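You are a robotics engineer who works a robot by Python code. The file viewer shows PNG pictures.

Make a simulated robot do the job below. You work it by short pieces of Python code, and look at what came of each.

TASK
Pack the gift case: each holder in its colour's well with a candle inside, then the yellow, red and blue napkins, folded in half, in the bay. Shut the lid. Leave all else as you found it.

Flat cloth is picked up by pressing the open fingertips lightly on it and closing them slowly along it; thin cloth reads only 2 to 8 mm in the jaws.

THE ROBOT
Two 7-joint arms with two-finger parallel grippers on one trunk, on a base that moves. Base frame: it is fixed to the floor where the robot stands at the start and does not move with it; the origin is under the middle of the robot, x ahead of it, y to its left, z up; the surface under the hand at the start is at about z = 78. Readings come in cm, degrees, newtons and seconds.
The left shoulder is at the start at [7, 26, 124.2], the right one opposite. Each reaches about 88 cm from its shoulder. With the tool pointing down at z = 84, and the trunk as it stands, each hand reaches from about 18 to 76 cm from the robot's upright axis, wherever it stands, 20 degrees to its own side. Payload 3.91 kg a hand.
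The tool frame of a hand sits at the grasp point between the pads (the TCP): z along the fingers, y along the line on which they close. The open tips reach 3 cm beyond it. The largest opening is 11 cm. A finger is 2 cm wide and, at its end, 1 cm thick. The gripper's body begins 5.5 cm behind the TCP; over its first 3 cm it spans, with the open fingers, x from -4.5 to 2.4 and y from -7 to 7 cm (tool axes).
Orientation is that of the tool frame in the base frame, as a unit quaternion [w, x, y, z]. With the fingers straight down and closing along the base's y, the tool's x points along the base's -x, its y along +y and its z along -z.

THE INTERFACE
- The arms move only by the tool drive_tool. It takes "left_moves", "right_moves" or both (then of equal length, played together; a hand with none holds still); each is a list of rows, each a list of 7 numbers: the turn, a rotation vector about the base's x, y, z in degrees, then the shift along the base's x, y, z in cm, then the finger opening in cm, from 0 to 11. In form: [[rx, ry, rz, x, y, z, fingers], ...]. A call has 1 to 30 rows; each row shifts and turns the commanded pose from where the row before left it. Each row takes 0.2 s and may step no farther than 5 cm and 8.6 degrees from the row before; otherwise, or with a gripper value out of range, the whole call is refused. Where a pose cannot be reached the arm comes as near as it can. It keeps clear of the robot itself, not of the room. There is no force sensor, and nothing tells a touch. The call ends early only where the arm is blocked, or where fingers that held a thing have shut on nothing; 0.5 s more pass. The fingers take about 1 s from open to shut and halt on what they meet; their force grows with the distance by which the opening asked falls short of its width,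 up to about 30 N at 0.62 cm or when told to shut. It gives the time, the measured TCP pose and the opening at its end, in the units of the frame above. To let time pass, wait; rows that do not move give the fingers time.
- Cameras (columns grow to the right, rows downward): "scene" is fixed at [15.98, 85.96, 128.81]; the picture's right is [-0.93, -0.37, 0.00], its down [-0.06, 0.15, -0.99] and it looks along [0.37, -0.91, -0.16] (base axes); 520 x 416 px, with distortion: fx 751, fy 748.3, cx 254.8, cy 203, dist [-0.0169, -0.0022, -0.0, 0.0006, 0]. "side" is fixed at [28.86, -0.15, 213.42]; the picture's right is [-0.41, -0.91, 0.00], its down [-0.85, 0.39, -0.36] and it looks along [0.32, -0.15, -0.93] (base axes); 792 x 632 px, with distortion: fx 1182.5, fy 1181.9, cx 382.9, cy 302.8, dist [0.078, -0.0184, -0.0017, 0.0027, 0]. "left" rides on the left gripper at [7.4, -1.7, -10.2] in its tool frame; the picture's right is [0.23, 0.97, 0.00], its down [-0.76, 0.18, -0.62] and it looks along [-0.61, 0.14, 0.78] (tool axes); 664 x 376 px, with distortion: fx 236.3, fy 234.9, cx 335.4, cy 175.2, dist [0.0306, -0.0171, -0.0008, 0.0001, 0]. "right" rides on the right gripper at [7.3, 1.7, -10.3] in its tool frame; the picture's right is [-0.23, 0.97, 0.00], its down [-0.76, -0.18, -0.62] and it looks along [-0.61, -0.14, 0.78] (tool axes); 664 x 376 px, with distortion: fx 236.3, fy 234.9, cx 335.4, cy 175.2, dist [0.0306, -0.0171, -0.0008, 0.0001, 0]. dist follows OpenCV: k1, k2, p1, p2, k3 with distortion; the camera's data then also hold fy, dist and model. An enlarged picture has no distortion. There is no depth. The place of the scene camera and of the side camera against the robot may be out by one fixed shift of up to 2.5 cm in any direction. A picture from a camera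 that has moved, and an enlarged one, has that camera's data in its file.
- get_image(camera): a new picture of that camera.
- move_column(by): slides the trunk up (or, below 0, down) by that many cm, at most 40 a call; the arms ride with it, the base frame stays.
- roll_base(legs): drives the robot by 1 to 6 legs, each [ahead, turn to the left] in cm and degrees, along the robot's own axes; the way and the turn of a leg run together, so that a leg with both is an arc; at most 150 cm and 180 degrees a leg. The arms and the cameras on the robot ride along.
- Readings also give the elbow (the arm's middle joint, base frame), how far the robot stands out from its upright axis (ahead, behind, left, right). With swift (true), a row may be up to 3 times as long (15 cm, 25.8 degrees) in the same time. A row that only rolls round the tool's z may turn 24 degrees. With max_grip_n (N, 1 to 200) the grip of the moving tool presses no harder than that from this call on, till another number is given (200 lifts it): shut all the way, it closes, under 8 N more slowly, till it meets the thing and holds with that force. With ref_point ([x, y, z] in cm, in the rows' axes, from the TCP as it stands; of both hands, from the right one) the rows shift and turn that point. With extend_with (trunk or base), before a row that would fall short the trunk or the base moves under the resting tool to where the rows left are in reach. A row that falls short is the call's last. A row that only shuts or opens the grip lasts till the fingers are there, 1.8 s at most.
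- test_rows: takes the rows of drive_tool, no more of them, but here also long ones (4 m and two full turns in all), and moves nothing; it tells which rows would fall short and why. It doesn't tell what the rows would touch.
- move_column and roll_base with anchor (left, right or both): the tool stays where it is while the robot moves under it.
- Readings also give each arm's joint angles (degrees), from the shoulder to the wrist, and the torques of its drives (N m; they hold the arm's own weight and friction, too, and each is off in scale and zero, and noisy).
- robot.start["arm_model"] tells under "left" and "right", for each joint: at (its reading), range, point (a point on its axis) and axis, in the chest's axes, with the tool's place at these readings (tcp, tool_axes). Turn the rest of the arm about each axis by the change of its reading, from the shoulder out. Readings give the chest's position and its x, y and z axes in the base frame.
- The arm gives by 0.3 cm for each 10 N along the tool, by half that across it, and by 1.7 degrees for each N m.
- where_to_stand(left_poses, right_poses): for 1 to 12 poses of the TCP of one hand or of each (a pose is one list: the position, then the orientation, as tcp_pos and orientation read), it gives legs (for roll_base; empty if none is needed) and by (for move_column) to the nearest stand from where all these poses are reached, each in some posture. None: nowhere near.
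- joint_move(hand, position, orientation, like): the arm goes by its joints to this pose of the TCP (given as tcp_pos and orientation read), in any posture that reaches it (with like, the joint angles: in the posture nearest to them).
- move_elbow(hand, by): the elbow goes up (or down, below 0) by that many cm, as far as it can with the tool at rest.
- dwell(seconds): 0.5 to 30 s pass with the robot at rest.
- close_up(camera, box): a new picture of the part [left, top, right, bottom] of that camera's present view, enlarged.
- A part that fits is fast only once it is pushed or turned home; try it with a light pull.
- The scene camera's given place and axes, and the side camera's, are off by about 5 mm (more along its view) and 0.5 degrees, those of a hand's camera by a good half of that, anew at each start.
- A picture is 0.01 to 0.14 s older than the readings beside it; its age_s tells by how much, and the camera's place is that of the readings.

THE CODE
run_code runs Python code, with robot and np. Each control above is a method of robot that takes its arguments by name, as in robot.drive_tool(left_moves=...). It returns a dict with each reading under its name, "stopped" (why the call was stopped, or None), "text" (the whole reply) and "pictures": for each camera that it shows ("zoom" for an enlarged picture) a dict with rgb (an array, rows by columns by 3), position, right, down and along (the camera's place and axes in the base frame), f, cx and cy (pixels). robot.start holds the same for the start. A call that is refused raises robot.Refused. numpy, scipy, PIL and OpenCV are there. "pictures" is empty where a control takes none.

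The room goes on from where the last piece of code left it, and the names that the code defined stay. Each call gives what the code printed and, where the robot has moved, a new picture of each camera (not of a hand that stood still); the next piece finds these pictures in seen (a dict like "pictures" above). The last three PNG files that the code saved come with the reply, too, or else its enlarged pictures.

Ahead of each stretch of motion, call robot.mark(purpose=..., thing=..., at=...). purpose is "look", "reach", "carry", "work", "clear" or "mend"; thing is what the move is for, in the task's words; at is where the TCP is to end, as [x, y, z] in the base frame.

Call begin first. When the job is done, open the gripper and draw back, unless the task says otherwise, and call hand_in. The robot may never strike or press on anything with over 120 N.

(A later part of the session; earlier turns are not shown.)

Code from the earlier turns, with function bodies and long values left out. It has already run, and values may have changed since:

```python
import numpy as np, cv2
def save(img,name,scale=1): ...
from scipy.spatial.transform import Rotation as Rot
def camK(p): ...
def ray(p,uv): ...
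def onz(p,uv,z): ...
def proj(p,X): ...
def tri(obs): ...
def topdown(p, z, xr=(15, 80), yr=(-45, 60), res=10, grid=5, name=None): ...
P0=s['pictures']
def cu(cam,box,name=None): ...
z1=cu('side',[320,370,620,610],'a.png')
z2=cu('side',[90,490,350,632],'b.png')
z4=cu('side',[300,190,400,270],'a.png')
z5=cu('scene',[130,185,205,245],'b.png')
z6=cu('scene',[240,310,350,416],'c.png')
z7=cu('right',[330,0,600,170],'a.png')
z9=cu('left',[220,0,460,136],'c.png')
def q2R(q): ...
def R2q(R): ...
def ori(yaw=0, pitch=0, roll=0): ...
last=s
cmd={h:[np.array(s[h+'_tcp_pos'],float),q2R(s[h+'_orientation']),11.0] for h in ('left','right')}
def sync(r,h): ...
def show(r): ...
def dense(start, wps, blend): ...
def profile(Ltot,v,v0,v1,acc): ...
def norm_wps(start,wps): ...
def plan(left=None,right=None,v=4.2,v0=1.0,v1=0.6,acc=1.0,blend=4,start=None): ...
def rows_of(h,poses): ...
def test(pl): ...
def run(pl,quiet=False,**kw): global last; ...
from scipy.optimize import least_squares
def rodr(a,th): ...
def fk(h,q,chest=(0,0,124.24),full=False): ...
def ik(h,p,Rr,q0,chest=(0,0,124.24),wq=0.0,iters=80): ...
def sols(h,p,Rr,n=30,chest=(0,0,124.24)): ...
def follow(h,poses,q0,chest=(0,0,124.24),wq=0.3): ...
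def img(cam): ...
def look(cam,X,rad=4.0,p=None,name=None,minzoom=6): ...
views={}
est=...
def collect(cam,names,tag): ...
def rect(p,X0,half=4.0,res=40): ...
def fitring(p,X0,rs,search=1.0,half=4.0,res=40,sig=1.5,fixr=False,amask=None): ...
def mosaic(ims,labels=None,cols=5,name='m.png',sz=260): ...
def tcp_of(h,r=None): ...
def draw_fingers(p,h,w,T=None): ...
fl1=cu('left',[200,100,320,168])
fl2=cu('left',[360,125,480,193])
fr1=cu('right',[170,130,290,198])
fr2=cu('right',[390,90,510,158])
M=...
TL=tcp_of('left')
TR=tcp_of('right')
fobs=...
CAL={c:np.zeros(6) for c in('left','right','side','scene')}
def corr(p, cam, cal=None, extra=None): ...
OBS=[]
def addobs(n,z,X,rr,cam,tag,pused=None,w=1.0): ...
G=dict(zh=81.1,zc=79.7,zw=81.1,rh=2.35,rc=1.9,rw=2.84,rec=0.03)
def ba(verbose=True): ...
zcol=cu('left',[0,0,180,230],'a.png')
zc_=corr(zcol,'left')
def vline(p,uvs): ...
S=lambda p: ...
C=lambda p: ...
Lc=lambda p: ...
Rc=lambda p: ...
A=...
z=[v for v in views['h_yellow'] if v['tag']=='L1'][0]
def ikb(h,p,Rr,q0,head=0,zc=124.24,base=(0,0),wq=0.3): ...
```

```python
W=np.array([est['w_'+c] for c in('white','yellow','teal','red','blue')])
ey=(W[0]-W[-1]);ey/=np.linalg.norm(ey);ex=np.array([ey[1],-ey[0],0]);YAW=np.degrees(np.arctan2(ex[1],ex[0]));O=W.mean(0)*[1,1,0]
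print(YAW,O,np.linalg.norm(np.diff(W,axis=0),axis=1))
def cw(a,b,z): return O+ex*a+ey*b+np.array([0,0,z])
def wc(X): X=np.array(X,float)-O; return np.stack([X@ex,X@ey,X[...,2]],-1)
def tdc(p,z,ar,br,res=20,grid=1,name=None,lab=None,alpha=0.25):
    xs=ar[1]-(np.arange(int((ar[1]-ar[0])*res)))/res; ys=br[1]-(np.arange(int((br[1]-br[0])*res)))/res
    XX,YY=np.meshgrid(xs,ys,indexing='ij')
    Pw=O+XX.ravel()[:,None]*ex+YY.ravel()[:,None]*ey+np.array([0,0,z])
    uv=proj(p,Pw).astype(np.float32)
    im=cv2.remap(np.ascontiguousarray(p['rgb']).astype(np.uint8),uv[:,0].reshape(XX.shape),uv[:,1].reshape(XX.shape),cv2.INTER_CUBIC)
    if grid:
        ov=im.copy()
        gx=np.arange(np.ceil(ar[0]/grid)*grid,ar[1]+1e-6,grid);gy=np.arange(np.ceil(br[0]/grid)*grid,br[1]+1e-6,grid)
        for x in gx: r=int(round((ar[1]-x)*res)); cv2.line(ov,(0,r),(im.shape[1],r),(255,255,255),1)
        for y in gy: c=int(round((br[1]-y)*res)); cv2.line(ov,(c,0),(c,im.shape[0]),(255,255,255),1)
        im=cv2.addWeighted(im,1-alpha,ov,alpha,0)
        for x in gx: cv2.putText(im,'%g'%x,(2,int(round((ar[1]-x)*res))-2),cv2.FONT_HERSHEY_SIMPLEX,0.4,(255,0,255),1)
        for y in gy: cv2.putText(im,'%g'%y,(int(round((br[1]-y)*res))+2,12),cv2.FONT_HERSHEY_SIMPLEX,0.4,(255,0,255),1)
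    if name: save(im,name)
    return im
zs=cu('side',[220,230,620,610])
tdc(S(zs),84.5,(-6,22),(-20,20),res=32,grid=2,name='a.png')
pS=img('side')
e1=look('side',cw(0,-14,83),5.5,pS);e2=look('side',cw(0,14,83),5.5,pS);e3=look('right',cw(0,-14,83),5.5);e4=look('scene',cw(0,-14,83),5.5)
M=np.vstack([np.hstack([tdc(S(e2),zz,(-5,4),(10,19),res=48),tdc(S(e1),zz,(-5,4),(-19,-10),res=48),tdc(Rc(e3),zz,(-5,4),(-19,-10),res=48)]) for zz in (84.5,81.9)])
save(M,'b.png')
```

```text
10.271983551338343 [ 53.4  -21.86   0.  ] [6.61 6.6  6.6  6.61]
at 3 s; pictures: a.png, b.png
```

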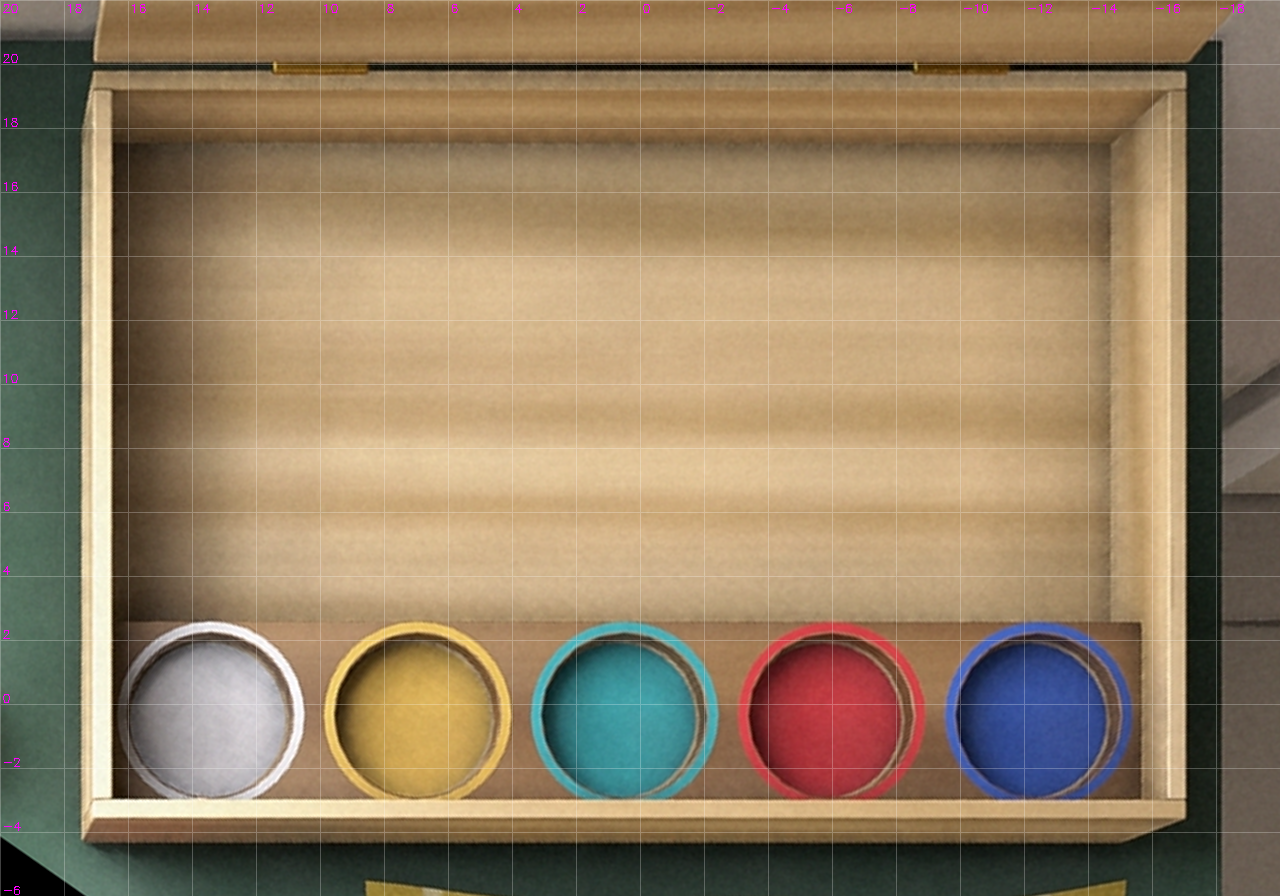

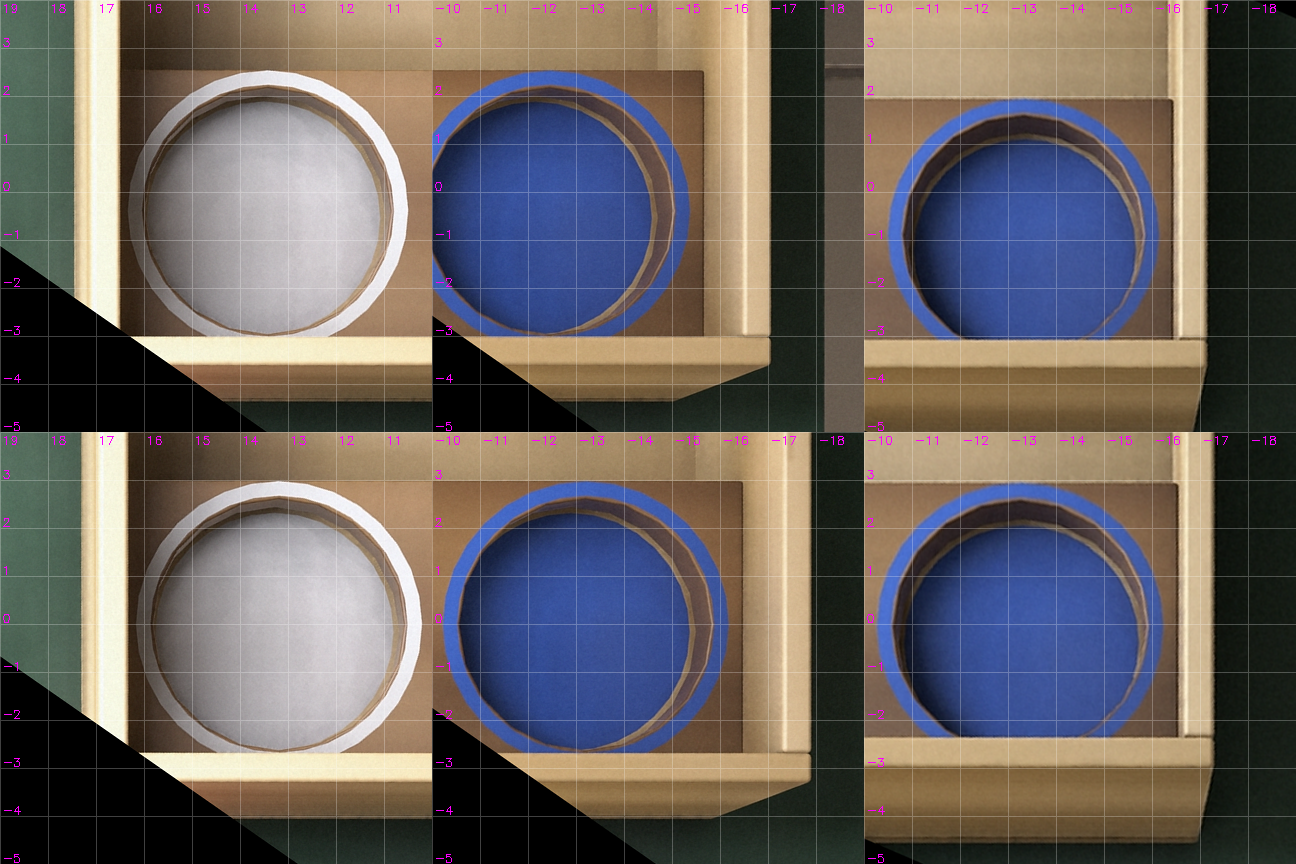

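```python
g1=cu('scene',[300,0,440,160],'a.png')
zsill=cu('side',[0,340,250,600],'b.png')
print('sill', wc(tri([(Lc(z9),(172,306)),(S(z2),(238,135))])[0]))
for n in est: print(n,wc(est[n]))
pl=plan(left=[([48.5,46.6,96],ori(YAW),5.6),([50.94,46.97,91],None,None),([50.94,46.97,85.5],None,None)],blend=3)
print(len(pl['left']));t=test(pl)
for head in (0,-42):
  for nm,yw,zt in (('cB',10,82),('cA',10,82),('cD',10,82),('cD',-80,82),('cE',10,82),('cE',-80,82),('cC',-80,82),('h_blue',-80,83),('h_teal',10,83),('h_yellow',10,83),('h_red',-80,83),('h_white',10,83),('w_white',-80,85.6),('w_white',-170,85.6),('w_yellow',10,85.6),('w_yellow',-170,85.6),('w_teal',10,85.6),('w_teal',-170,85.6),('w_red',-170,85.6),('w_blue',-80,85.6)):
    best=None
    for q7 in (20,140):
        q,e,el=ikb('left',np.r_[est[nm][:2],zt],ori(yw),[90,20,-110,70,-70,0,q7],head)
        if best is None or e<best[1]-0.01: best=(q,e,el)
    print(head,nm,yw,best[0].round(0),round(best[1],2),best[2].round(0))
```

```text
sill [16.65 26.82 93.22]
h_white [ 8.17 26.66 81.37]
h_teal [10.32 38.19 81.37]
h_yellow [ 5.99 47.58 81.37]
cA [ 8.75 60.39 79.87]
cB [ 9.85 68.17 79.87]
cC [ 0.09 22.42 79.87]
w_blue [  0.   -13.21  81.9 ]
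w_red [ 0.  -6.6 81.9]
w_teal [ 0.  -0.  81.9]
w_yellow [-0.   6.6 81.9]
w_white [ 0.   13.21 81.9 ]
h_blue [-0.16 62.89 81.37]
h_red [-0.9  29.29 81.  ]
cD [-2.28 53.43 79.87]
cE [ 1.31 39.17 79.87]
17
every row is in reach
0 cB 10 [ 74.  54. -97.  80. -69.  -6. 125.] 0.0 [ 31.  55. 117.]
0 cA 10 [ 76.  48. -99.  87. -70.  -9. 138.] 0.0 [ 34.  52. 117.]
0 cD 10 [  76.   46. -104.  113.  -71.  -19.  166.] 0.0 [ 34.  51. 116.]
0 cD -80 [  79.   45. -109.  114.  -68.  -18.   76.] 0.0 [ 35.  51. 118.]
0 cE 10 [ 74.  24. -98.  97. -77. -16. 172.] 0.1 [ 41.  39. 114.]
0 cE -80 [  82.   22. -111.   99.  -67.  -11.   86.] 0.0 [ 43.  38. 118.]
0 cC -80 [  81.   -3. -110.   77.  -69.   -4.   90.] 0.0 [ 44.  21. 117.]
0 h_blue -80 [  77.   59. -104.  109.  -68.  -14.   58.] 0.0 [ 28.  57. 119.]
0 h_teal 10 [ 78.  19. -99.  74. -75.  -7. 155.] 0.0 [ 43.  35. 116.]
0 h_yellow 10 [  78.   34. -102.   94.  -73.  -11.  159.] 0.0 [ 39.  45. 117.]
0 h_red -80 [  84.    7. -112.   93.  -67.   -7.   95.] 0.0 [ 45.  28. 119.]
0 h_white 10 [ 76.   2. -95.  61. -78.  -9. 158.] 0.0 [ 44.  25. 115.]
0 w_white -80 [  84.  -18. -110.   57.  -71.    5.   87.] 0.0 [ 42.  12. 119.]
0 w_white -170 [  84.  -18. -111.   57.  -71.    6.   -3.] 0.0 [ 42.  11. 120.]
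0 w_yellow 10 [ 58. -23. -24.  26. -71. -84. 119.] 9.04 [ 38.  10. 108.]
0 w_yellow -170 [  87.  -23. -126.   47.  -62.   21.    2.] 7.85 [ 41.   9. 121.]
0 w_teal 10 [  86.  -23. -131.   35.  -60.   28.  172.] 18.04 [ 41.   9. 120.]
0 w_teal -170 [  91.  -23. -147.   45.  -39.   41.   26.] 18.56 [ 41.  10. 122.]
0 w_red -170 [  89.  -23. -147.   39.  -27.   49.   39.] 22.0 [ 41.  10. 121.]
0 w_blue -80 [  89.  -23. -147.   31.  -15.   47.  138.] 27.23 [ 41.  10. 121.]
-42 cB 10 [  52.  110. -118.  100.  -25.    3.  130.] 0.0 [ 40.  48. 130.]
-42 cA 10 [  37.  106. -102.  111.  -26.   -6.  141.] 0.0 [ 44.  46. 130.]
-42 cD 10 [ 15. 101. -90. 133. -17. -30. 151.] 0.0 [ 47.  43. 128.]
-42 cD -80 [ 14. 101. -89. 133. -17. -30.  61.] 0.0 [ 47.  43. 128.]
-42 cE 10 [-23.  62.   9. 129. -84. -29. 172.] 4.26 [ 42.  42. 107.]
-42 cE -80 [ 46.  82. -85. 132. -63. -29.  94.] 0.0 [ 52.  38. 119.]
-42 cC -80 [  75.   53. -108.  122.  -69.  -23.  118.] 0.0 [ 60.  20. 117.]
-42 h_blue -80 [  21.  109. -108.  123.   -3.  -15.   47.] 0.0 [ 44.  45. 133.]
-42 h_teal 10 [ 50.  83. -80. 117. -65. -17. 171.] 0.0 [ 52.  38. 120.]
-42 h_yellow 10 [ 37.  97. -84. 125. -46. -20. 162.] 0.0 [ 48.  43. 125.]
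-42 h_red -80 [  72.   63. -107.  132.  -70.  -27.  117.] 0.0 [ 58.  26. 117.]
-42 h_white 10 [ 34.  66. -49. 110. -81. -20. 172.] 2.94 [ 54.  32. 111.]
-42 w_white -80 [  86.   40. -111.  114.  -69.  -12.  124.] 0.0 [ 60.  11. 121.]
-42 w_white -170 [  86.   40. -112.  114.  -68.  -12.   34.] 0.0 [ 60.  11. 121.]
-42 w_yellow 10 [ 55.  40. -64.  91. -82. -19. 172.] 7.76 [ 57.  14. 108.]
-42 w_yellow -170 [  87.   31. -112.  102.  -68.   -7.   32.] 0.0 [ 59.   5. 121.]
-42 w_teal 10 [ 65.  26. -72.  70. -83. -17. 172.] 6.27 [ 56.   3. 110.]
-42 w_teal -170 [  87.   22. -112.   88.  -67.   -2.   27.] 0.0 [ 57.  -1. 121.]
-42 w_red -170 [  86.   12. -111.   69.  -68.    4.   20.] 0.0 [ 54.  -6. 121.]
-42 w_blue -80 [  83.   -2. -111.   36.  -72.   12.   94.] 0.0 [ 47. -14. 119.]
at 3 s; pictures: scene, side, a.png, b.png
```

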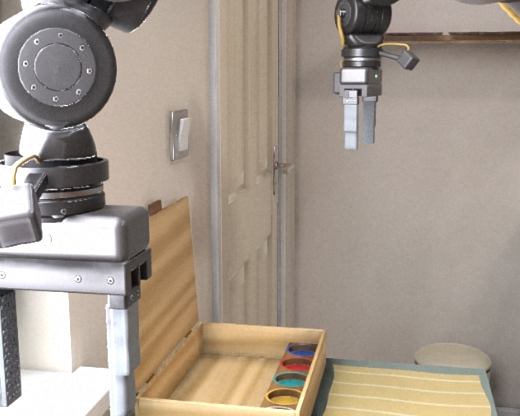

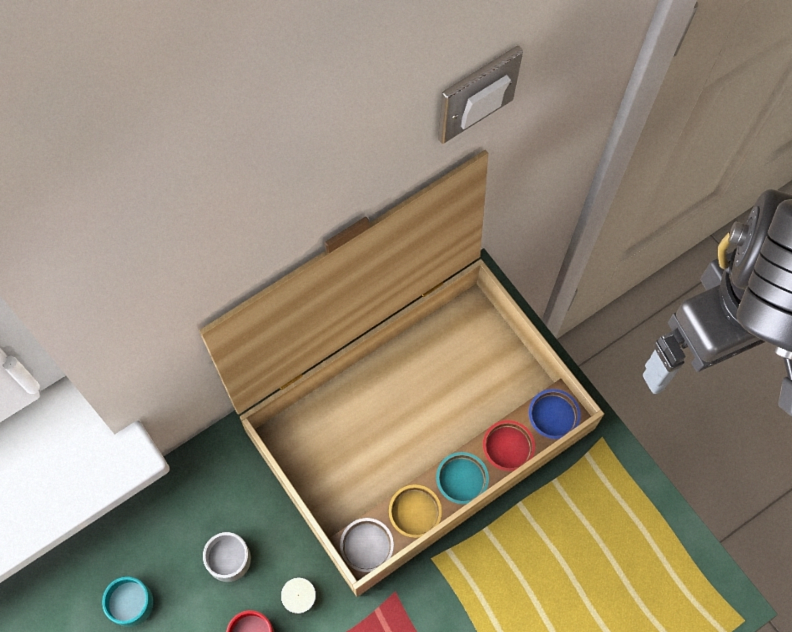

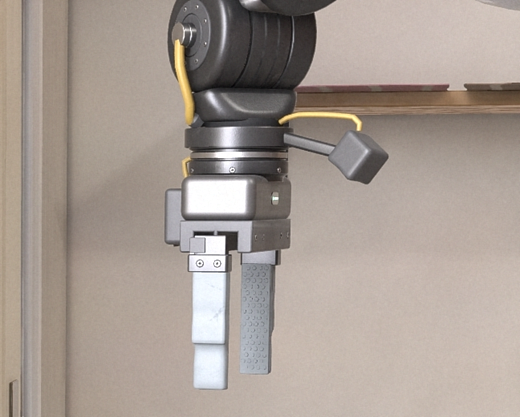

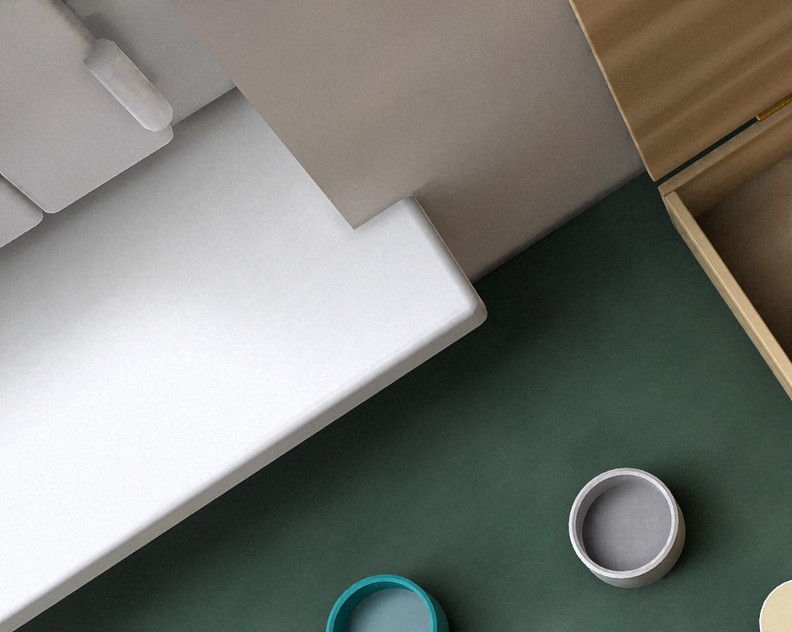

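```python
ntag=[0]
def measure(h,names,show_=True,search=0.6,add=True,zs=None):
    ntag[0]+=1;tag='%s%d'%(h[0].upper(),ntag[0]+1);p=img(h);pc=corr(p,h);ims=[];lab=[];out={}
    for n in names:
        z=look(h,est[n],4.0,pc)
        if z is None: print(n,'not in view');continue
        zc=corr(z,h);rs={'h':[2.19,2.5],'c':[1.9],'w':[2.64,2.98]}[n[0]]
        X,rr,vis=fitring(zc,est[n],rs,search=search,sig=1.0)
        print(n,X,'d',X-est[n],rr);ims.append(vis);lab.append(n);out[n]=(X,rr,z,zc,tag)
    if show_ and ims: mosaic(ims,lab,cols=min(4,len(ims)),sz=320)
    return out
def accept(out,names,h='left'):
    for n in names:
        X,rr,z,zc,tag=out[n];addobs(n,z,X,rr,h,tag,pused=zc)
robot.mark(purpose='reach',thing='candle',at=[50.9,47,82.2])
r=run(pl)
m=measure('left',['cB','cA'])
```

```text
t 7.2 stopped None
left [50.91, 47.02, 85.5] err [-0.03  0.05  0.  ] rot err [-0.23 -0.02  0.17] w 5.68 q [92.9, 53.1, -122.9, 86.6, -59.5, 3.6, 134.3] elb [31.9, 54.7, 123.8]
right [47.8, -40.76, 120.55] err [ 0.04  0.   -0.01] rot err [0. 0. 0.] w 11.0 q [-30.6, 139.1, 36.8, 102.6, -74.4, 38.3, 136.6] elb [24.3, -49.4, 148.6]
chest [0.03, -0.0, 124.19] base [-0.05, -0.06, 0.1]
cB [50.97 47.06 79.87] d [0.03 0.09 0.  ] [1.91]
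cA [51.28 39.19 79.87] d [0.03 0.07 0.  ] [1.92]
at 7 s; pictures: scene, left, side, m.png
```

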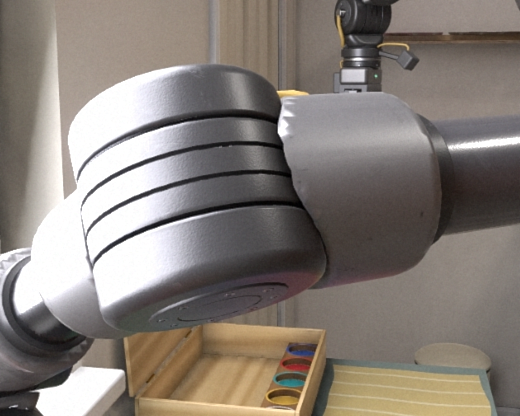

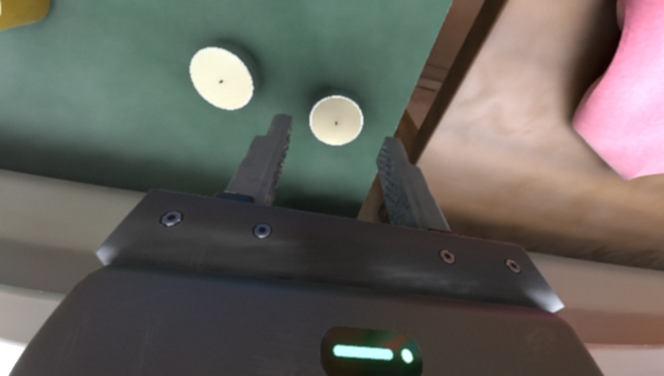

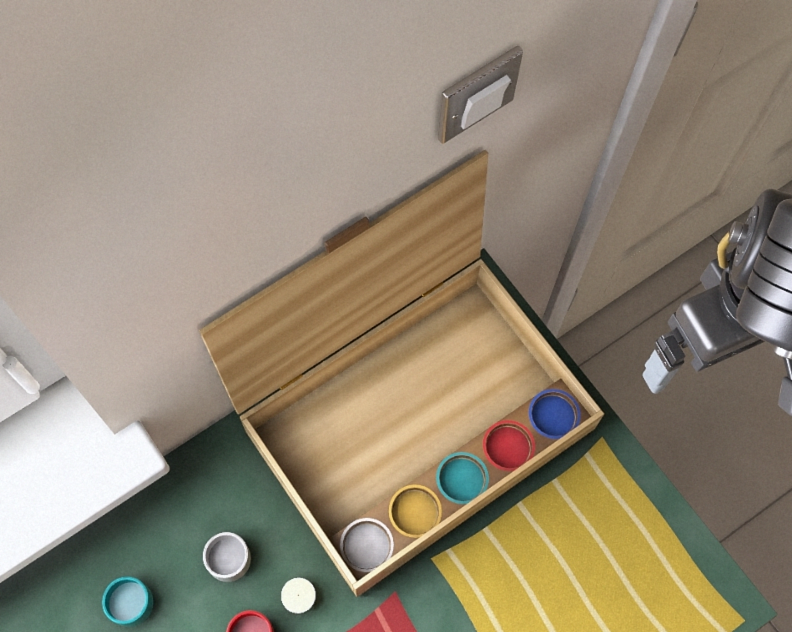

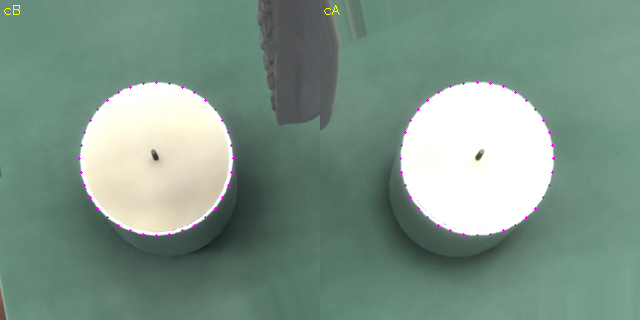

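```python
accept(m,['cB','cA']);ba(False);print({k:round(v,2) for k,v in G.items()},est['cB'],est['h_teal'],CAL['left'])
def still(h,g=None,n=1):
    c=cmd[h];return [(c[0].copy(),c[1],c[2] if g is None else g)]*n
def grip(h,g,force=None,quiet=True):
    kw={} if force is None else dict(max_grip_n=force)
    hs=[h] if isinstance(h,str) else h
    r=run({k:still(k,g) for k in hs},quiet=True,**kw);print('width',[r[k+'_gripper_width'] for k in hs],r['stopped']);return r
def down_grip(h,p,g,force,v=1.6):
    pl=plan(**{h:[(p,None,None)]},v=v,v0=1.0,v1=0.4,acc=0.6)
    e=pl[h][-1];pl[h]+=[e,(e[0],e[1],g)]
    r=run(pl,quiet=True,max_grip_n=force);print('tcp',r[h+'_tcp_pos'],'width',r[h+'_gripper_width'],r['stopped']);return r
DC=0.7
r=down_grip('left',np.r_[est['cB'][:2],G['zc']-DC+3],0,12)
def held(h,kind,dz,offs=(0,0),name='held.png'):
    P,Rr=tcp_of(h);X0=P+Rr.apply([offs[0],offs[1],dz]);p=corr(img(h),h)
    z=corr(look(h,X0,4.0,p),h);rs={'h':[2.19,2.5],'c':[1.9]}[kind]
    X,rr,vis=fitring(z,X0,rs,search=0.5,sig=1.0);t=Rr.inv().apply(X-P);print('held in tool',t,'world',X,'r',rr)
    if name: save(z['rgb'],name)
    return X,t,vis
if 3.3<r['left_gripper_width']<4.1:
    X,t,vis=held('left','c',3-DC,name=None)
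    robot.mark(purpose='carry',thing='candle',at=[56.75,17.55,84.5])
    T=est['h_teal']
    pl=plan(left=[(cmd['left'][0]+[-0.5,0,6],None,None),([T[0]-1.5,T[1]+2,88],None,None),([T[0],T[1],86.3],None,None)],blend=[3,2])
    r=run(pl)
    X,t,vis=held('left','c',3-DC);m=measure('left',['h_teal'])
```

```text
{'zh': np.float64(81.4), 'zc': np.float64(79.94), 'zw': np.float64(81.92), 'rh': np.float64(2.35), 'rc': np.float64(1.9), 'rw': np.float64(2.81), 'rec': np.float64(0.07)} [50.93 47.03 79.94] [56.73 17.59 81.4 ] [-0.11  0.02 -0.02  0.08  0.06  0.08]
tcp [50.97, 47.05, 82.28] width 3.7 None
held in tool [0.02 0.06 2.3 ] world [50.94 47.1  79.98] r [1.91]
t 12.9 stopped None
left [56.71, 17.65, 86.33] err [-0.02  0.06  0.03] rot err [-0.23 -0.02  0.17] w 3.7 q [89.7, 17.8, -115.1, 81.4, -64.8, 3.4, 164.8] elb [43.9, 34.9, 122.7]
right [47.79, -40.77, 120.55] err [ 0.03 -0.01 -0.01] rot err [0. 0. 0.] w 11.0 q [-30.6, 139.1, 36.8, 102.7, -74.4, 38.2, 136.6] elb [24.3, -49.4, 148.6]
chest [0.03, -0.01, 124.21] base [-0.05, -0.06, 0.1]
held in tool [0.01 0.04 2.3 ] world [56.69 17.68 84.03] r [1.91]
h_teal [56.77 17.57 81.4 ] d [ 0.04 -0.02  0.  ] [2.2  2.52]
at 13 s; pictures: scene, left, side, held.png, m.png
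```

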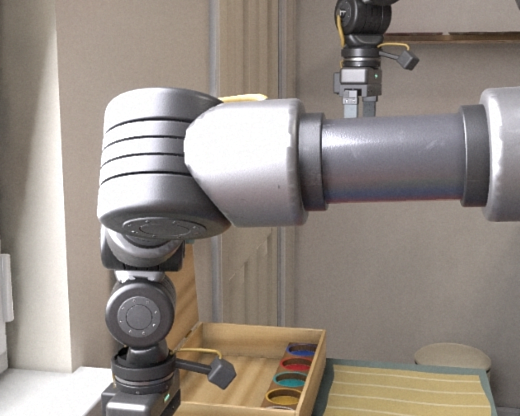

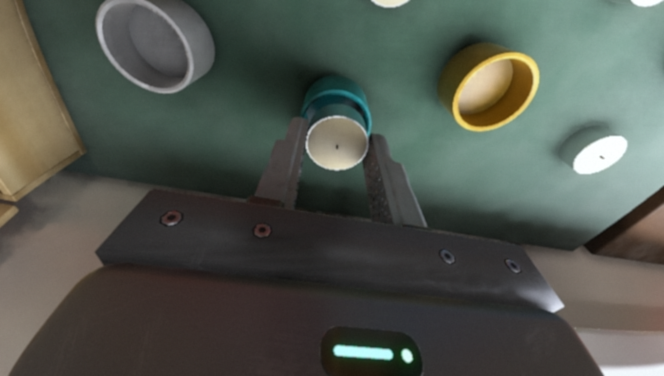

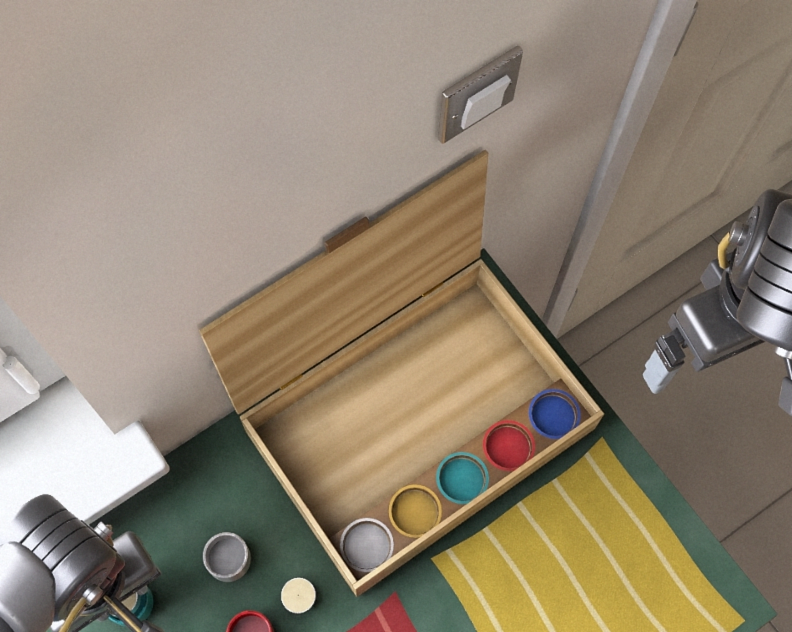

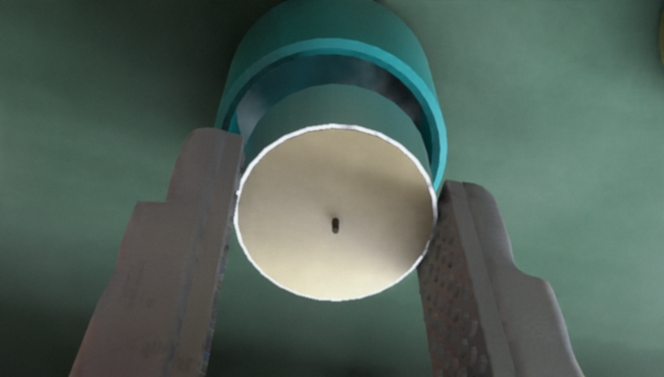

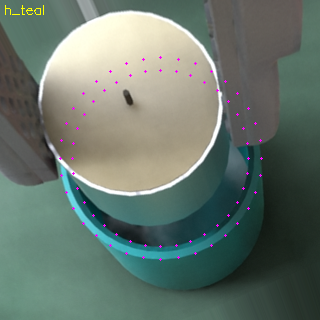

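```python
m2=measure('left',['h_white','h_yellow'],show_=False);accept(m2,['h_white','h_yellow']);ba(False)
def set_release(h,p,g,v=1.4,extra=0):
    pl=plan(**{h:[(p,None,None)]},v=v,v0=0.8,v1=0.3,acc=0.5)
    e=pl[h][-1];pl[h]+=[e]*(1+extra)+[(e[0],e[1],g)]
    r=run(pl,quiet=True);print('tcp',r[h+'_tcp_pos'],'width',r[h+'_gripper_width'],r['stopped']);return r
d=np.r_[(est['h_teal']-X)[:2],0];print(d)
tgt=cmd['left'][0]+d;tgt[2]=G['zh']+0.15+3
r=set_release('left',tgt,5.4)
zchk=look('left',est['h_teal'],4,name='a.png')
robot.mark(purpose='reach',thing='candle',at=[*est['cA'][:2],82.2])
A=est['cA']
pl=plan(left=[(cmd['left'][0]+[-0.3,0.5,3.2],None,None),([A[0],A[1]-1,87.3],None,None),([A[0],A[1],84.5],None,None)],blend=[2,2])
r=run(pl)
m=measure('left',['cA'])
```

```text
h_white [56.69  5.84 81.4 ] d [ 0.02 -0.02  0.  ] [2.19 2.51]
h_yellow [50.81 26.06 81.4 ] d [ 0.01 -0.01  0.  ] [2.19 2.51]
[ 0.05 -0.09  0.  ]
tcp [56.79, 17.51, 84.59] width 5.4 None
t 16.6 stopped None
left [51.27, 39.27, 84.5] err [0.03 0.1  0.  ] rot err [-0.35  0.08  0.05] w 5.4 q [90.2, 46.4, -120.2, 91.7, -59.8, -0.4, 145.3] elb [35.0, 51.6, 122.9]
right [47.8, -40.76, 120.55] err [ 0.04  0.   -0.01] rot err [0. 0. 0.] w 11.0 q [-30.7, 139.0, 36.7, 102.9, -74.0, 38.1, 136.8] elb [24.3, -49.4, 148.7]
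chest [0.03, 0.01, 124.39] base [-0.05, -0.06, 0.1]
cA [51.22 39.18 79.93] d [-0.02  0.01  0.  ] [1.9]
at 17 s; pictures: scene, left, side, a.png, m.png
```

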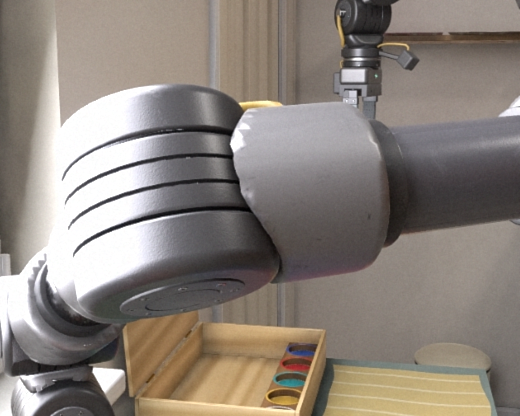

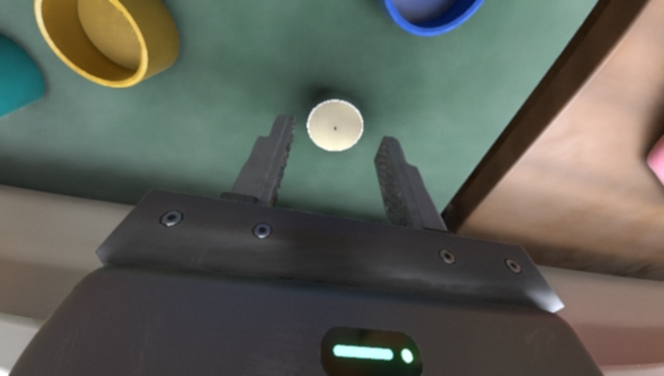

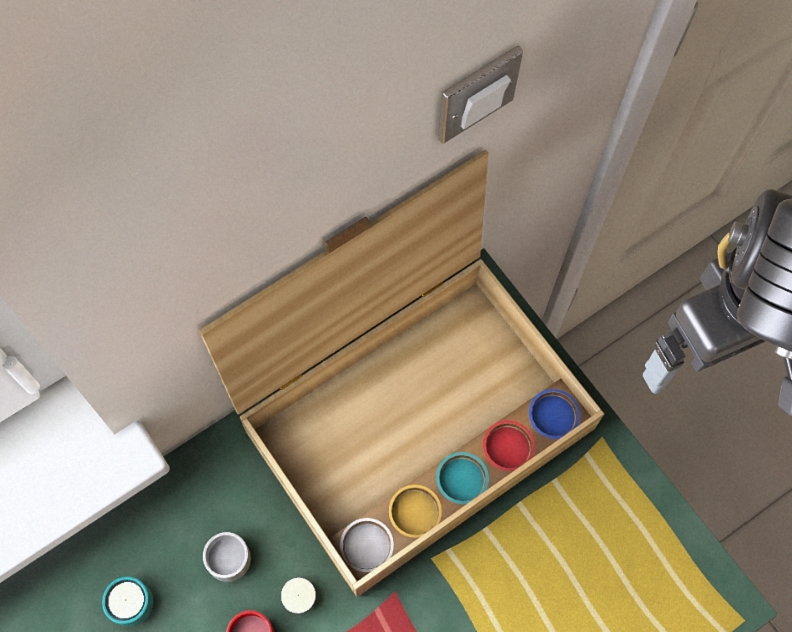

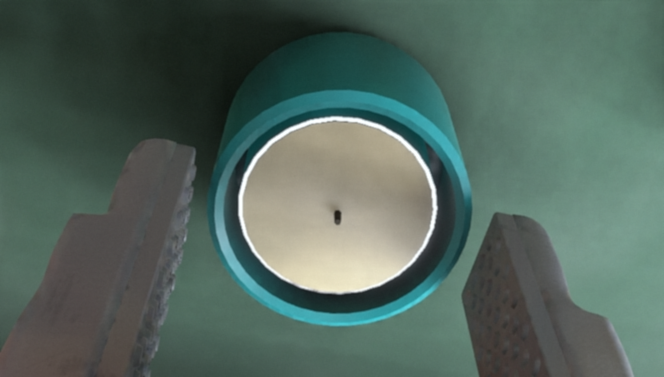

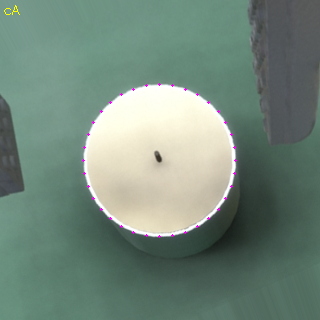

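```python
def fix(h,p):  # commanded point that makes the measured TCP land at p
    e=np.array(last[h+'_tcp_pos'])-cmd[h][0];return np.array(p,float)-e*[1,1,0]
r=down_grip('left',fix('left',np.r_[m['cA'][0][:2],G['zc']-DC+3]),0,12)
assert 3.3<r['left_gripper_width']<4.1
X,t,vis=held('left','c',3-DC,name=None)
T=est['h_yellow'];Rn=ori(0)
goal=np.r_[(T-Rn.apply(t))[:2],G['zh']+0.15+3]
robot.mark(purpose='carry',thing='candle',at=goal.tolist())
pl=plan(left=[(cmd['left'][0]+[0,0,5.2],None,None),(goal+[0,0,2.9],Rn,None),(goal,None,None)],blend=[3,1.2],v1=0.3,acc=0.7)
e=pl['left'][-1];pl['left']+=[e,(e[0],e[1],5.4)]
r=run(pl)
zchk=look('left',est['h_yellow'],4,name='a.png')
robot.mark(purpose='reach',thing='candle',at=[*est['cD'][:2],82.2])
A=est['cD']
pl=plan(left=[(cmd['left'][0]+[0,0,2.5],None,None),([A[0],A[1],87],ori(-35),None),([A[0],A[1],84.5],None,None)],blend=[2,2])
r=run(pl)
m=measure('left',['cD','cE','h_yellow'])
```

```text
tcp [51.23, 39.15, 82.27] width 3.7 None
held in tool [-0.02  0.04  2.3 ] world [51.24 39.18 79.97] r [1.91]
t 21.9 stopped None
left [50.79, 26.04, 84.51] err [ 0.01  0.02 -0.04] rot err [0.23 0.11 0.  ] w 5.38 q [89.2, 32.1, -117.5, 97.6, -62.5, -4.2, 154.6] elb [40.5, 43.8, 122.2]
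right [47.79, -40.76, 120.55] err [ 0.03  0.   -0.01] rot err [0.   0.11 0.  ] w 11.0 q [-30.5, 139.2, 36.6, 102.6, -74.2, 38.4, 136.6] elb [24.3, -49.4, 148.6]
chest [0.02, 0.01, 124.16] base [-0.05, -0.06, 0.1]
t 24.1 stopped None
left [41.67, 30.38, 84.44] err [ 0.03  0.02 -0.06] rot err [ 0.21  0.29 -0.02] w 5.38 q [91.5, 42.6, -124.1, 117.5, -59.8, -13.5, 126.0] elb [36.6, 49.7, 123.2]
right [47.81, -40.78, 120.54] err [ 0.05 -0.02 -0.02] rot err [0.11 0.11 0.  ] w 11.0 q [-30.4, 139.2, 36.6, 102.6, -74.3, 38.5, 136.5] elb [24.3, -49.3, 148.6]
chest [0.05, -0.01, 124.1] base [-0.05, -0.06, 0.1]
cD [41.59 30.35 79.93] d [-0.05 -0.01  0.  ] [1.9]
cE [48.14 17.06 79.93] d [0.44 0.07 0.  ] [1.85]
h_yellow [50.52 26.57 81.4 ] d [-0.29  0.51  0.  ] [2.39 2.39]
at 24 s; pictures: scene, left, side, a.png, m.png
```

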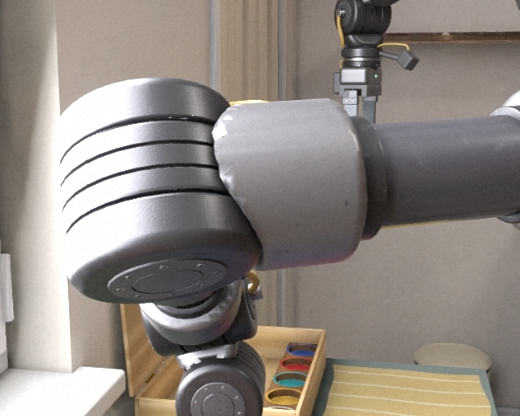

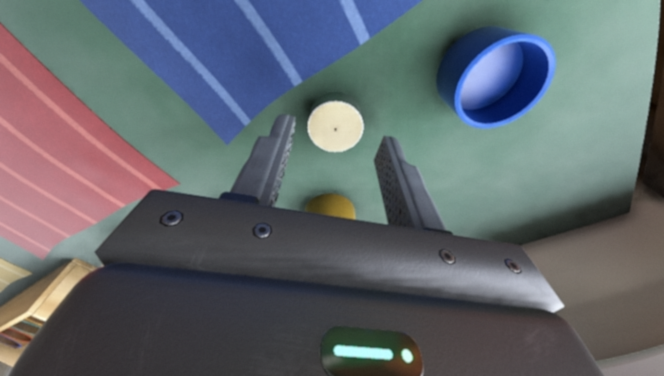

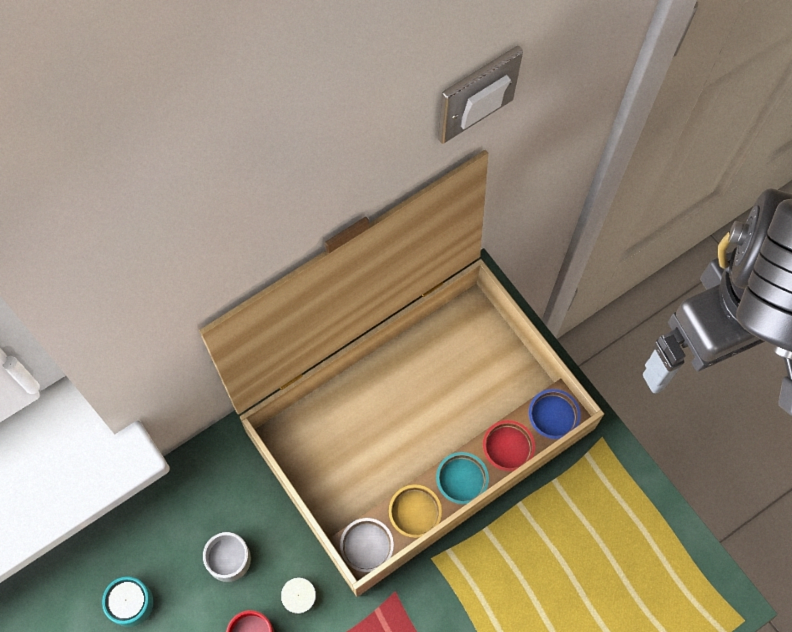

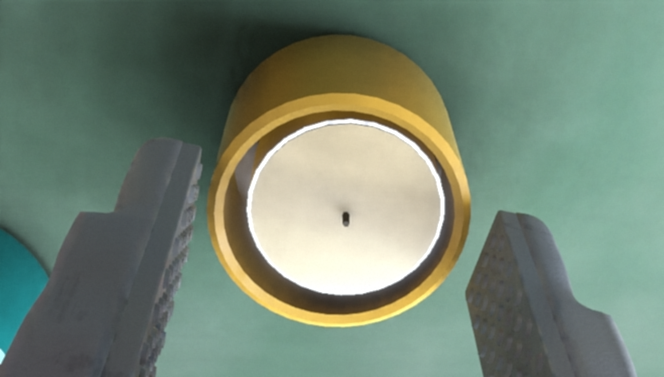

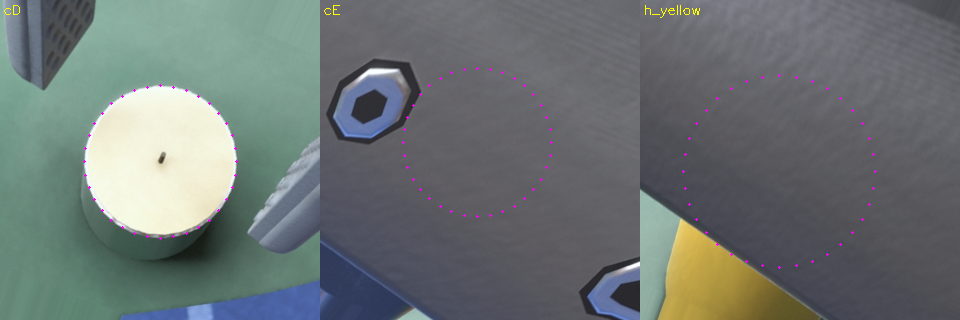

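```python
m2=measure('left',['h_blue'],show_=False);accept(m2,['h_blue']);accept(m,['cD']);ba(False)
zr=S(cu('side',[190,560,310,632]))
Xr,rr,vis=fitring(zr,[47.9,6.5,G['zh']],[2.19,2.5],search=1.0,fixr=True,amask=lambda a:(a<50)|(a>260))
print(Xr);est['h_red']=Xr;save(vis,'b.png')
r=down_grip('left',fix('left',np.r_[m['cD'][0][:2],G['zc']-DC+3]),0,12)
assert 3.3<r['left_gripper_width']<4.1
X,t,vis=held('left','c',3-DC,name=None)
T=est['h_red'];Rn=ori(-50)
goal=np.r_[(T-Rn.apply(t))[:2],G['zh']+0.15+3]
robot.mark(purpose='carry',thing='candle',at=goal.tolist())
pl=plan(left=[(cmd['left'][0]+[0,0,5.2],None,None),(goal+[-0.3,1.2,3.4],Rn,None),(goal+[0,0,1.8],None,None)],blend=[3,2])
r=run(pl)
X,t,vis=held('left','c',3-DC);m=measure('left',['h_red'])
```

```text
h_blue [42.01 40.03 81.4 ] d [-0.02  0.    0.  ] [2.19 2.5 ]
[47.69  6.67 81.4 ]
tcp [41.59, 30.41, 82.2] width 3.7 None
held in tool [-0.05  0.03  2.3 ] world [41.64 30.39 79.9 ] r [1.9]
t 29.1 stopped None
left [47.65, 6.73, 86.35] err [ 0.01  0.04 -0.  ] rot err [-0.15 -0.31 -0.05] w 3.67 q [90.7, 6.7, -116.0, 96.8, -64.0, -2.5, 129.3] elb [44.9, 27.7, 123.3]
right [47.79, -40.76, 120.56] err [0.03 0.   0.  ] rot err [0. 0. 0.] w 11.0 q [-30.5, 139.2, 36.7, 102.7, -74.2, 38.3, 136.6] elb [24.3, -49.4, 148.6]
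chest [0.02, -0.0, 124.19] base [-0.05, -0.06, 0.1]
held in tool [-0.02 -0.02  2.3 ] world [47.66  6.69 84.05] r [1.88]
h_red [47.69  6.61 81.4 ] d [-0.   -0.05  0.  ] [2.21 2.52]
at 29 s; pictures: scene, left, side, b.png, held.png, m.png
```

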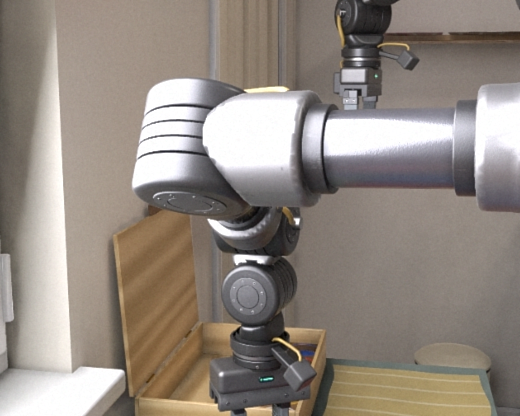

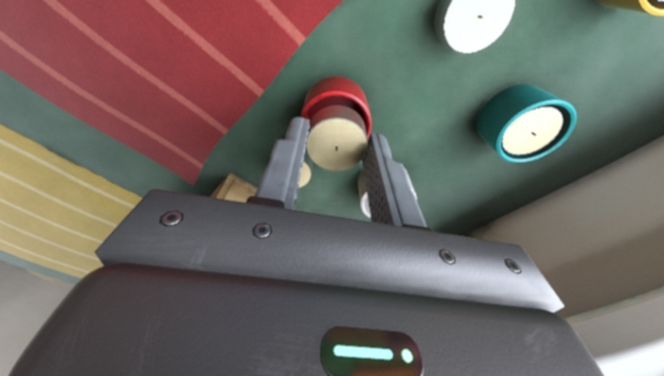

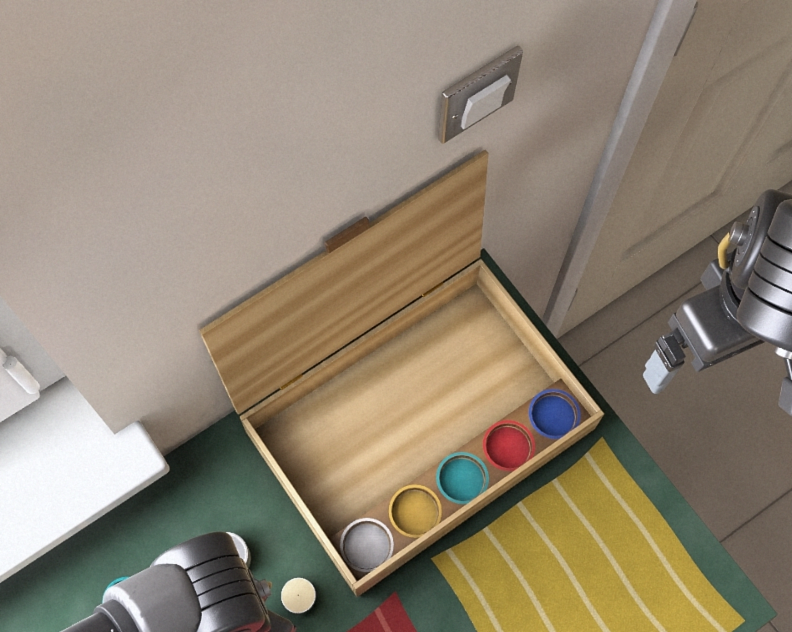

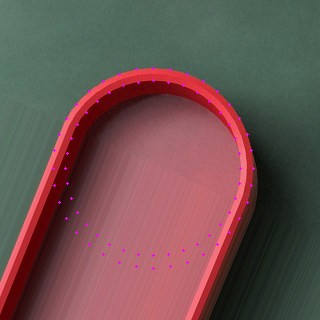

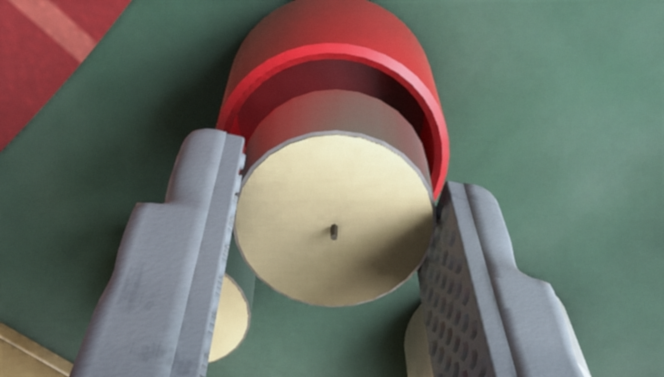

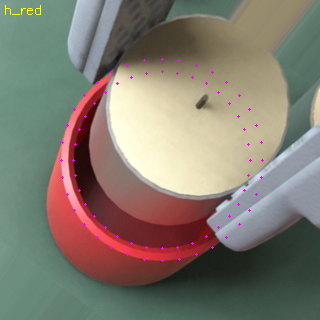

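```python
m2=measure('left',['h_teal'],show_=False)
est['h_red']=(est['h_red']+m['h_red'][0])/2
d=np.r_[(est['h_red']-X)[:2],0];print(d)
tgt=cmd['left'][0]+d;tgt[2]=G['zh']+0.15+3
r=set_release('left',tgt,4.8)
zchk=look('left',est['h_red'],4,name='a.png')
m3=measure('left',['h_red'],show_=False);est['h_red']=m3['h_red'][0]
OFF=2.23;DH=1.3
Rn=ori(-15);goal=est['h_white']+Rn.apply([0,OFF,0]);goal[2]=G['zh']-DH+3
robot.mark(purpose='reach',thing='white holder',at=goal.tolist())
pl=plan(left=[(cmd['left'][0]+[0,0,2.2],None,None),(goal+[0,0,3.8],Rn,2.0),(goal+[0,0,2.4],None,None)],blend=[2,1.2])
r=run(pl)
m=measure('left',['h_white'])
```

```text
h_teal [56.72 17.57 81.4 ] d [-0.01 -0.01  0.  ] [2.19 2.51]
[ 0.03 -0.05  0.  ]
tcp [47.69, 6.65, 84.51] width 4.79 None
h_red [47.69  6.63 81.4 ] d [-0.   -0.01  0.  ] [2.19 2.5 ]
t 32.5 stopped None
left [57.3, 8.05, 85.47] err [ 0.05  0.05 -0.03] rot err [ 0.01  0.11 -0.06] w 1.99 q [87.3, 4.2, -113.6, 70.0, -66.7, 5.4, 142.4] elb [44.8, 25.9, 121.1]
right [47.81, -40.78, 120.54] err [ 0.05 -0.02 -0.02] rot err [0.11 0.11 0.  ] w 11.0 q [-30.5, 139.2, 36.6, 102.6, -74.2, 38.4, 136.6] elb [24.3, -49.4, 148.6]
chest [0.04, -0.02, 124.16] base [-0.05, -0.06, 0.1]
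h_white [56.67  5.83 81.4 ] d [-0.   -0.02  0.  ] [2.19 2.51]
at 32 s; pictures: scene, left, side, a.png, m.png
```

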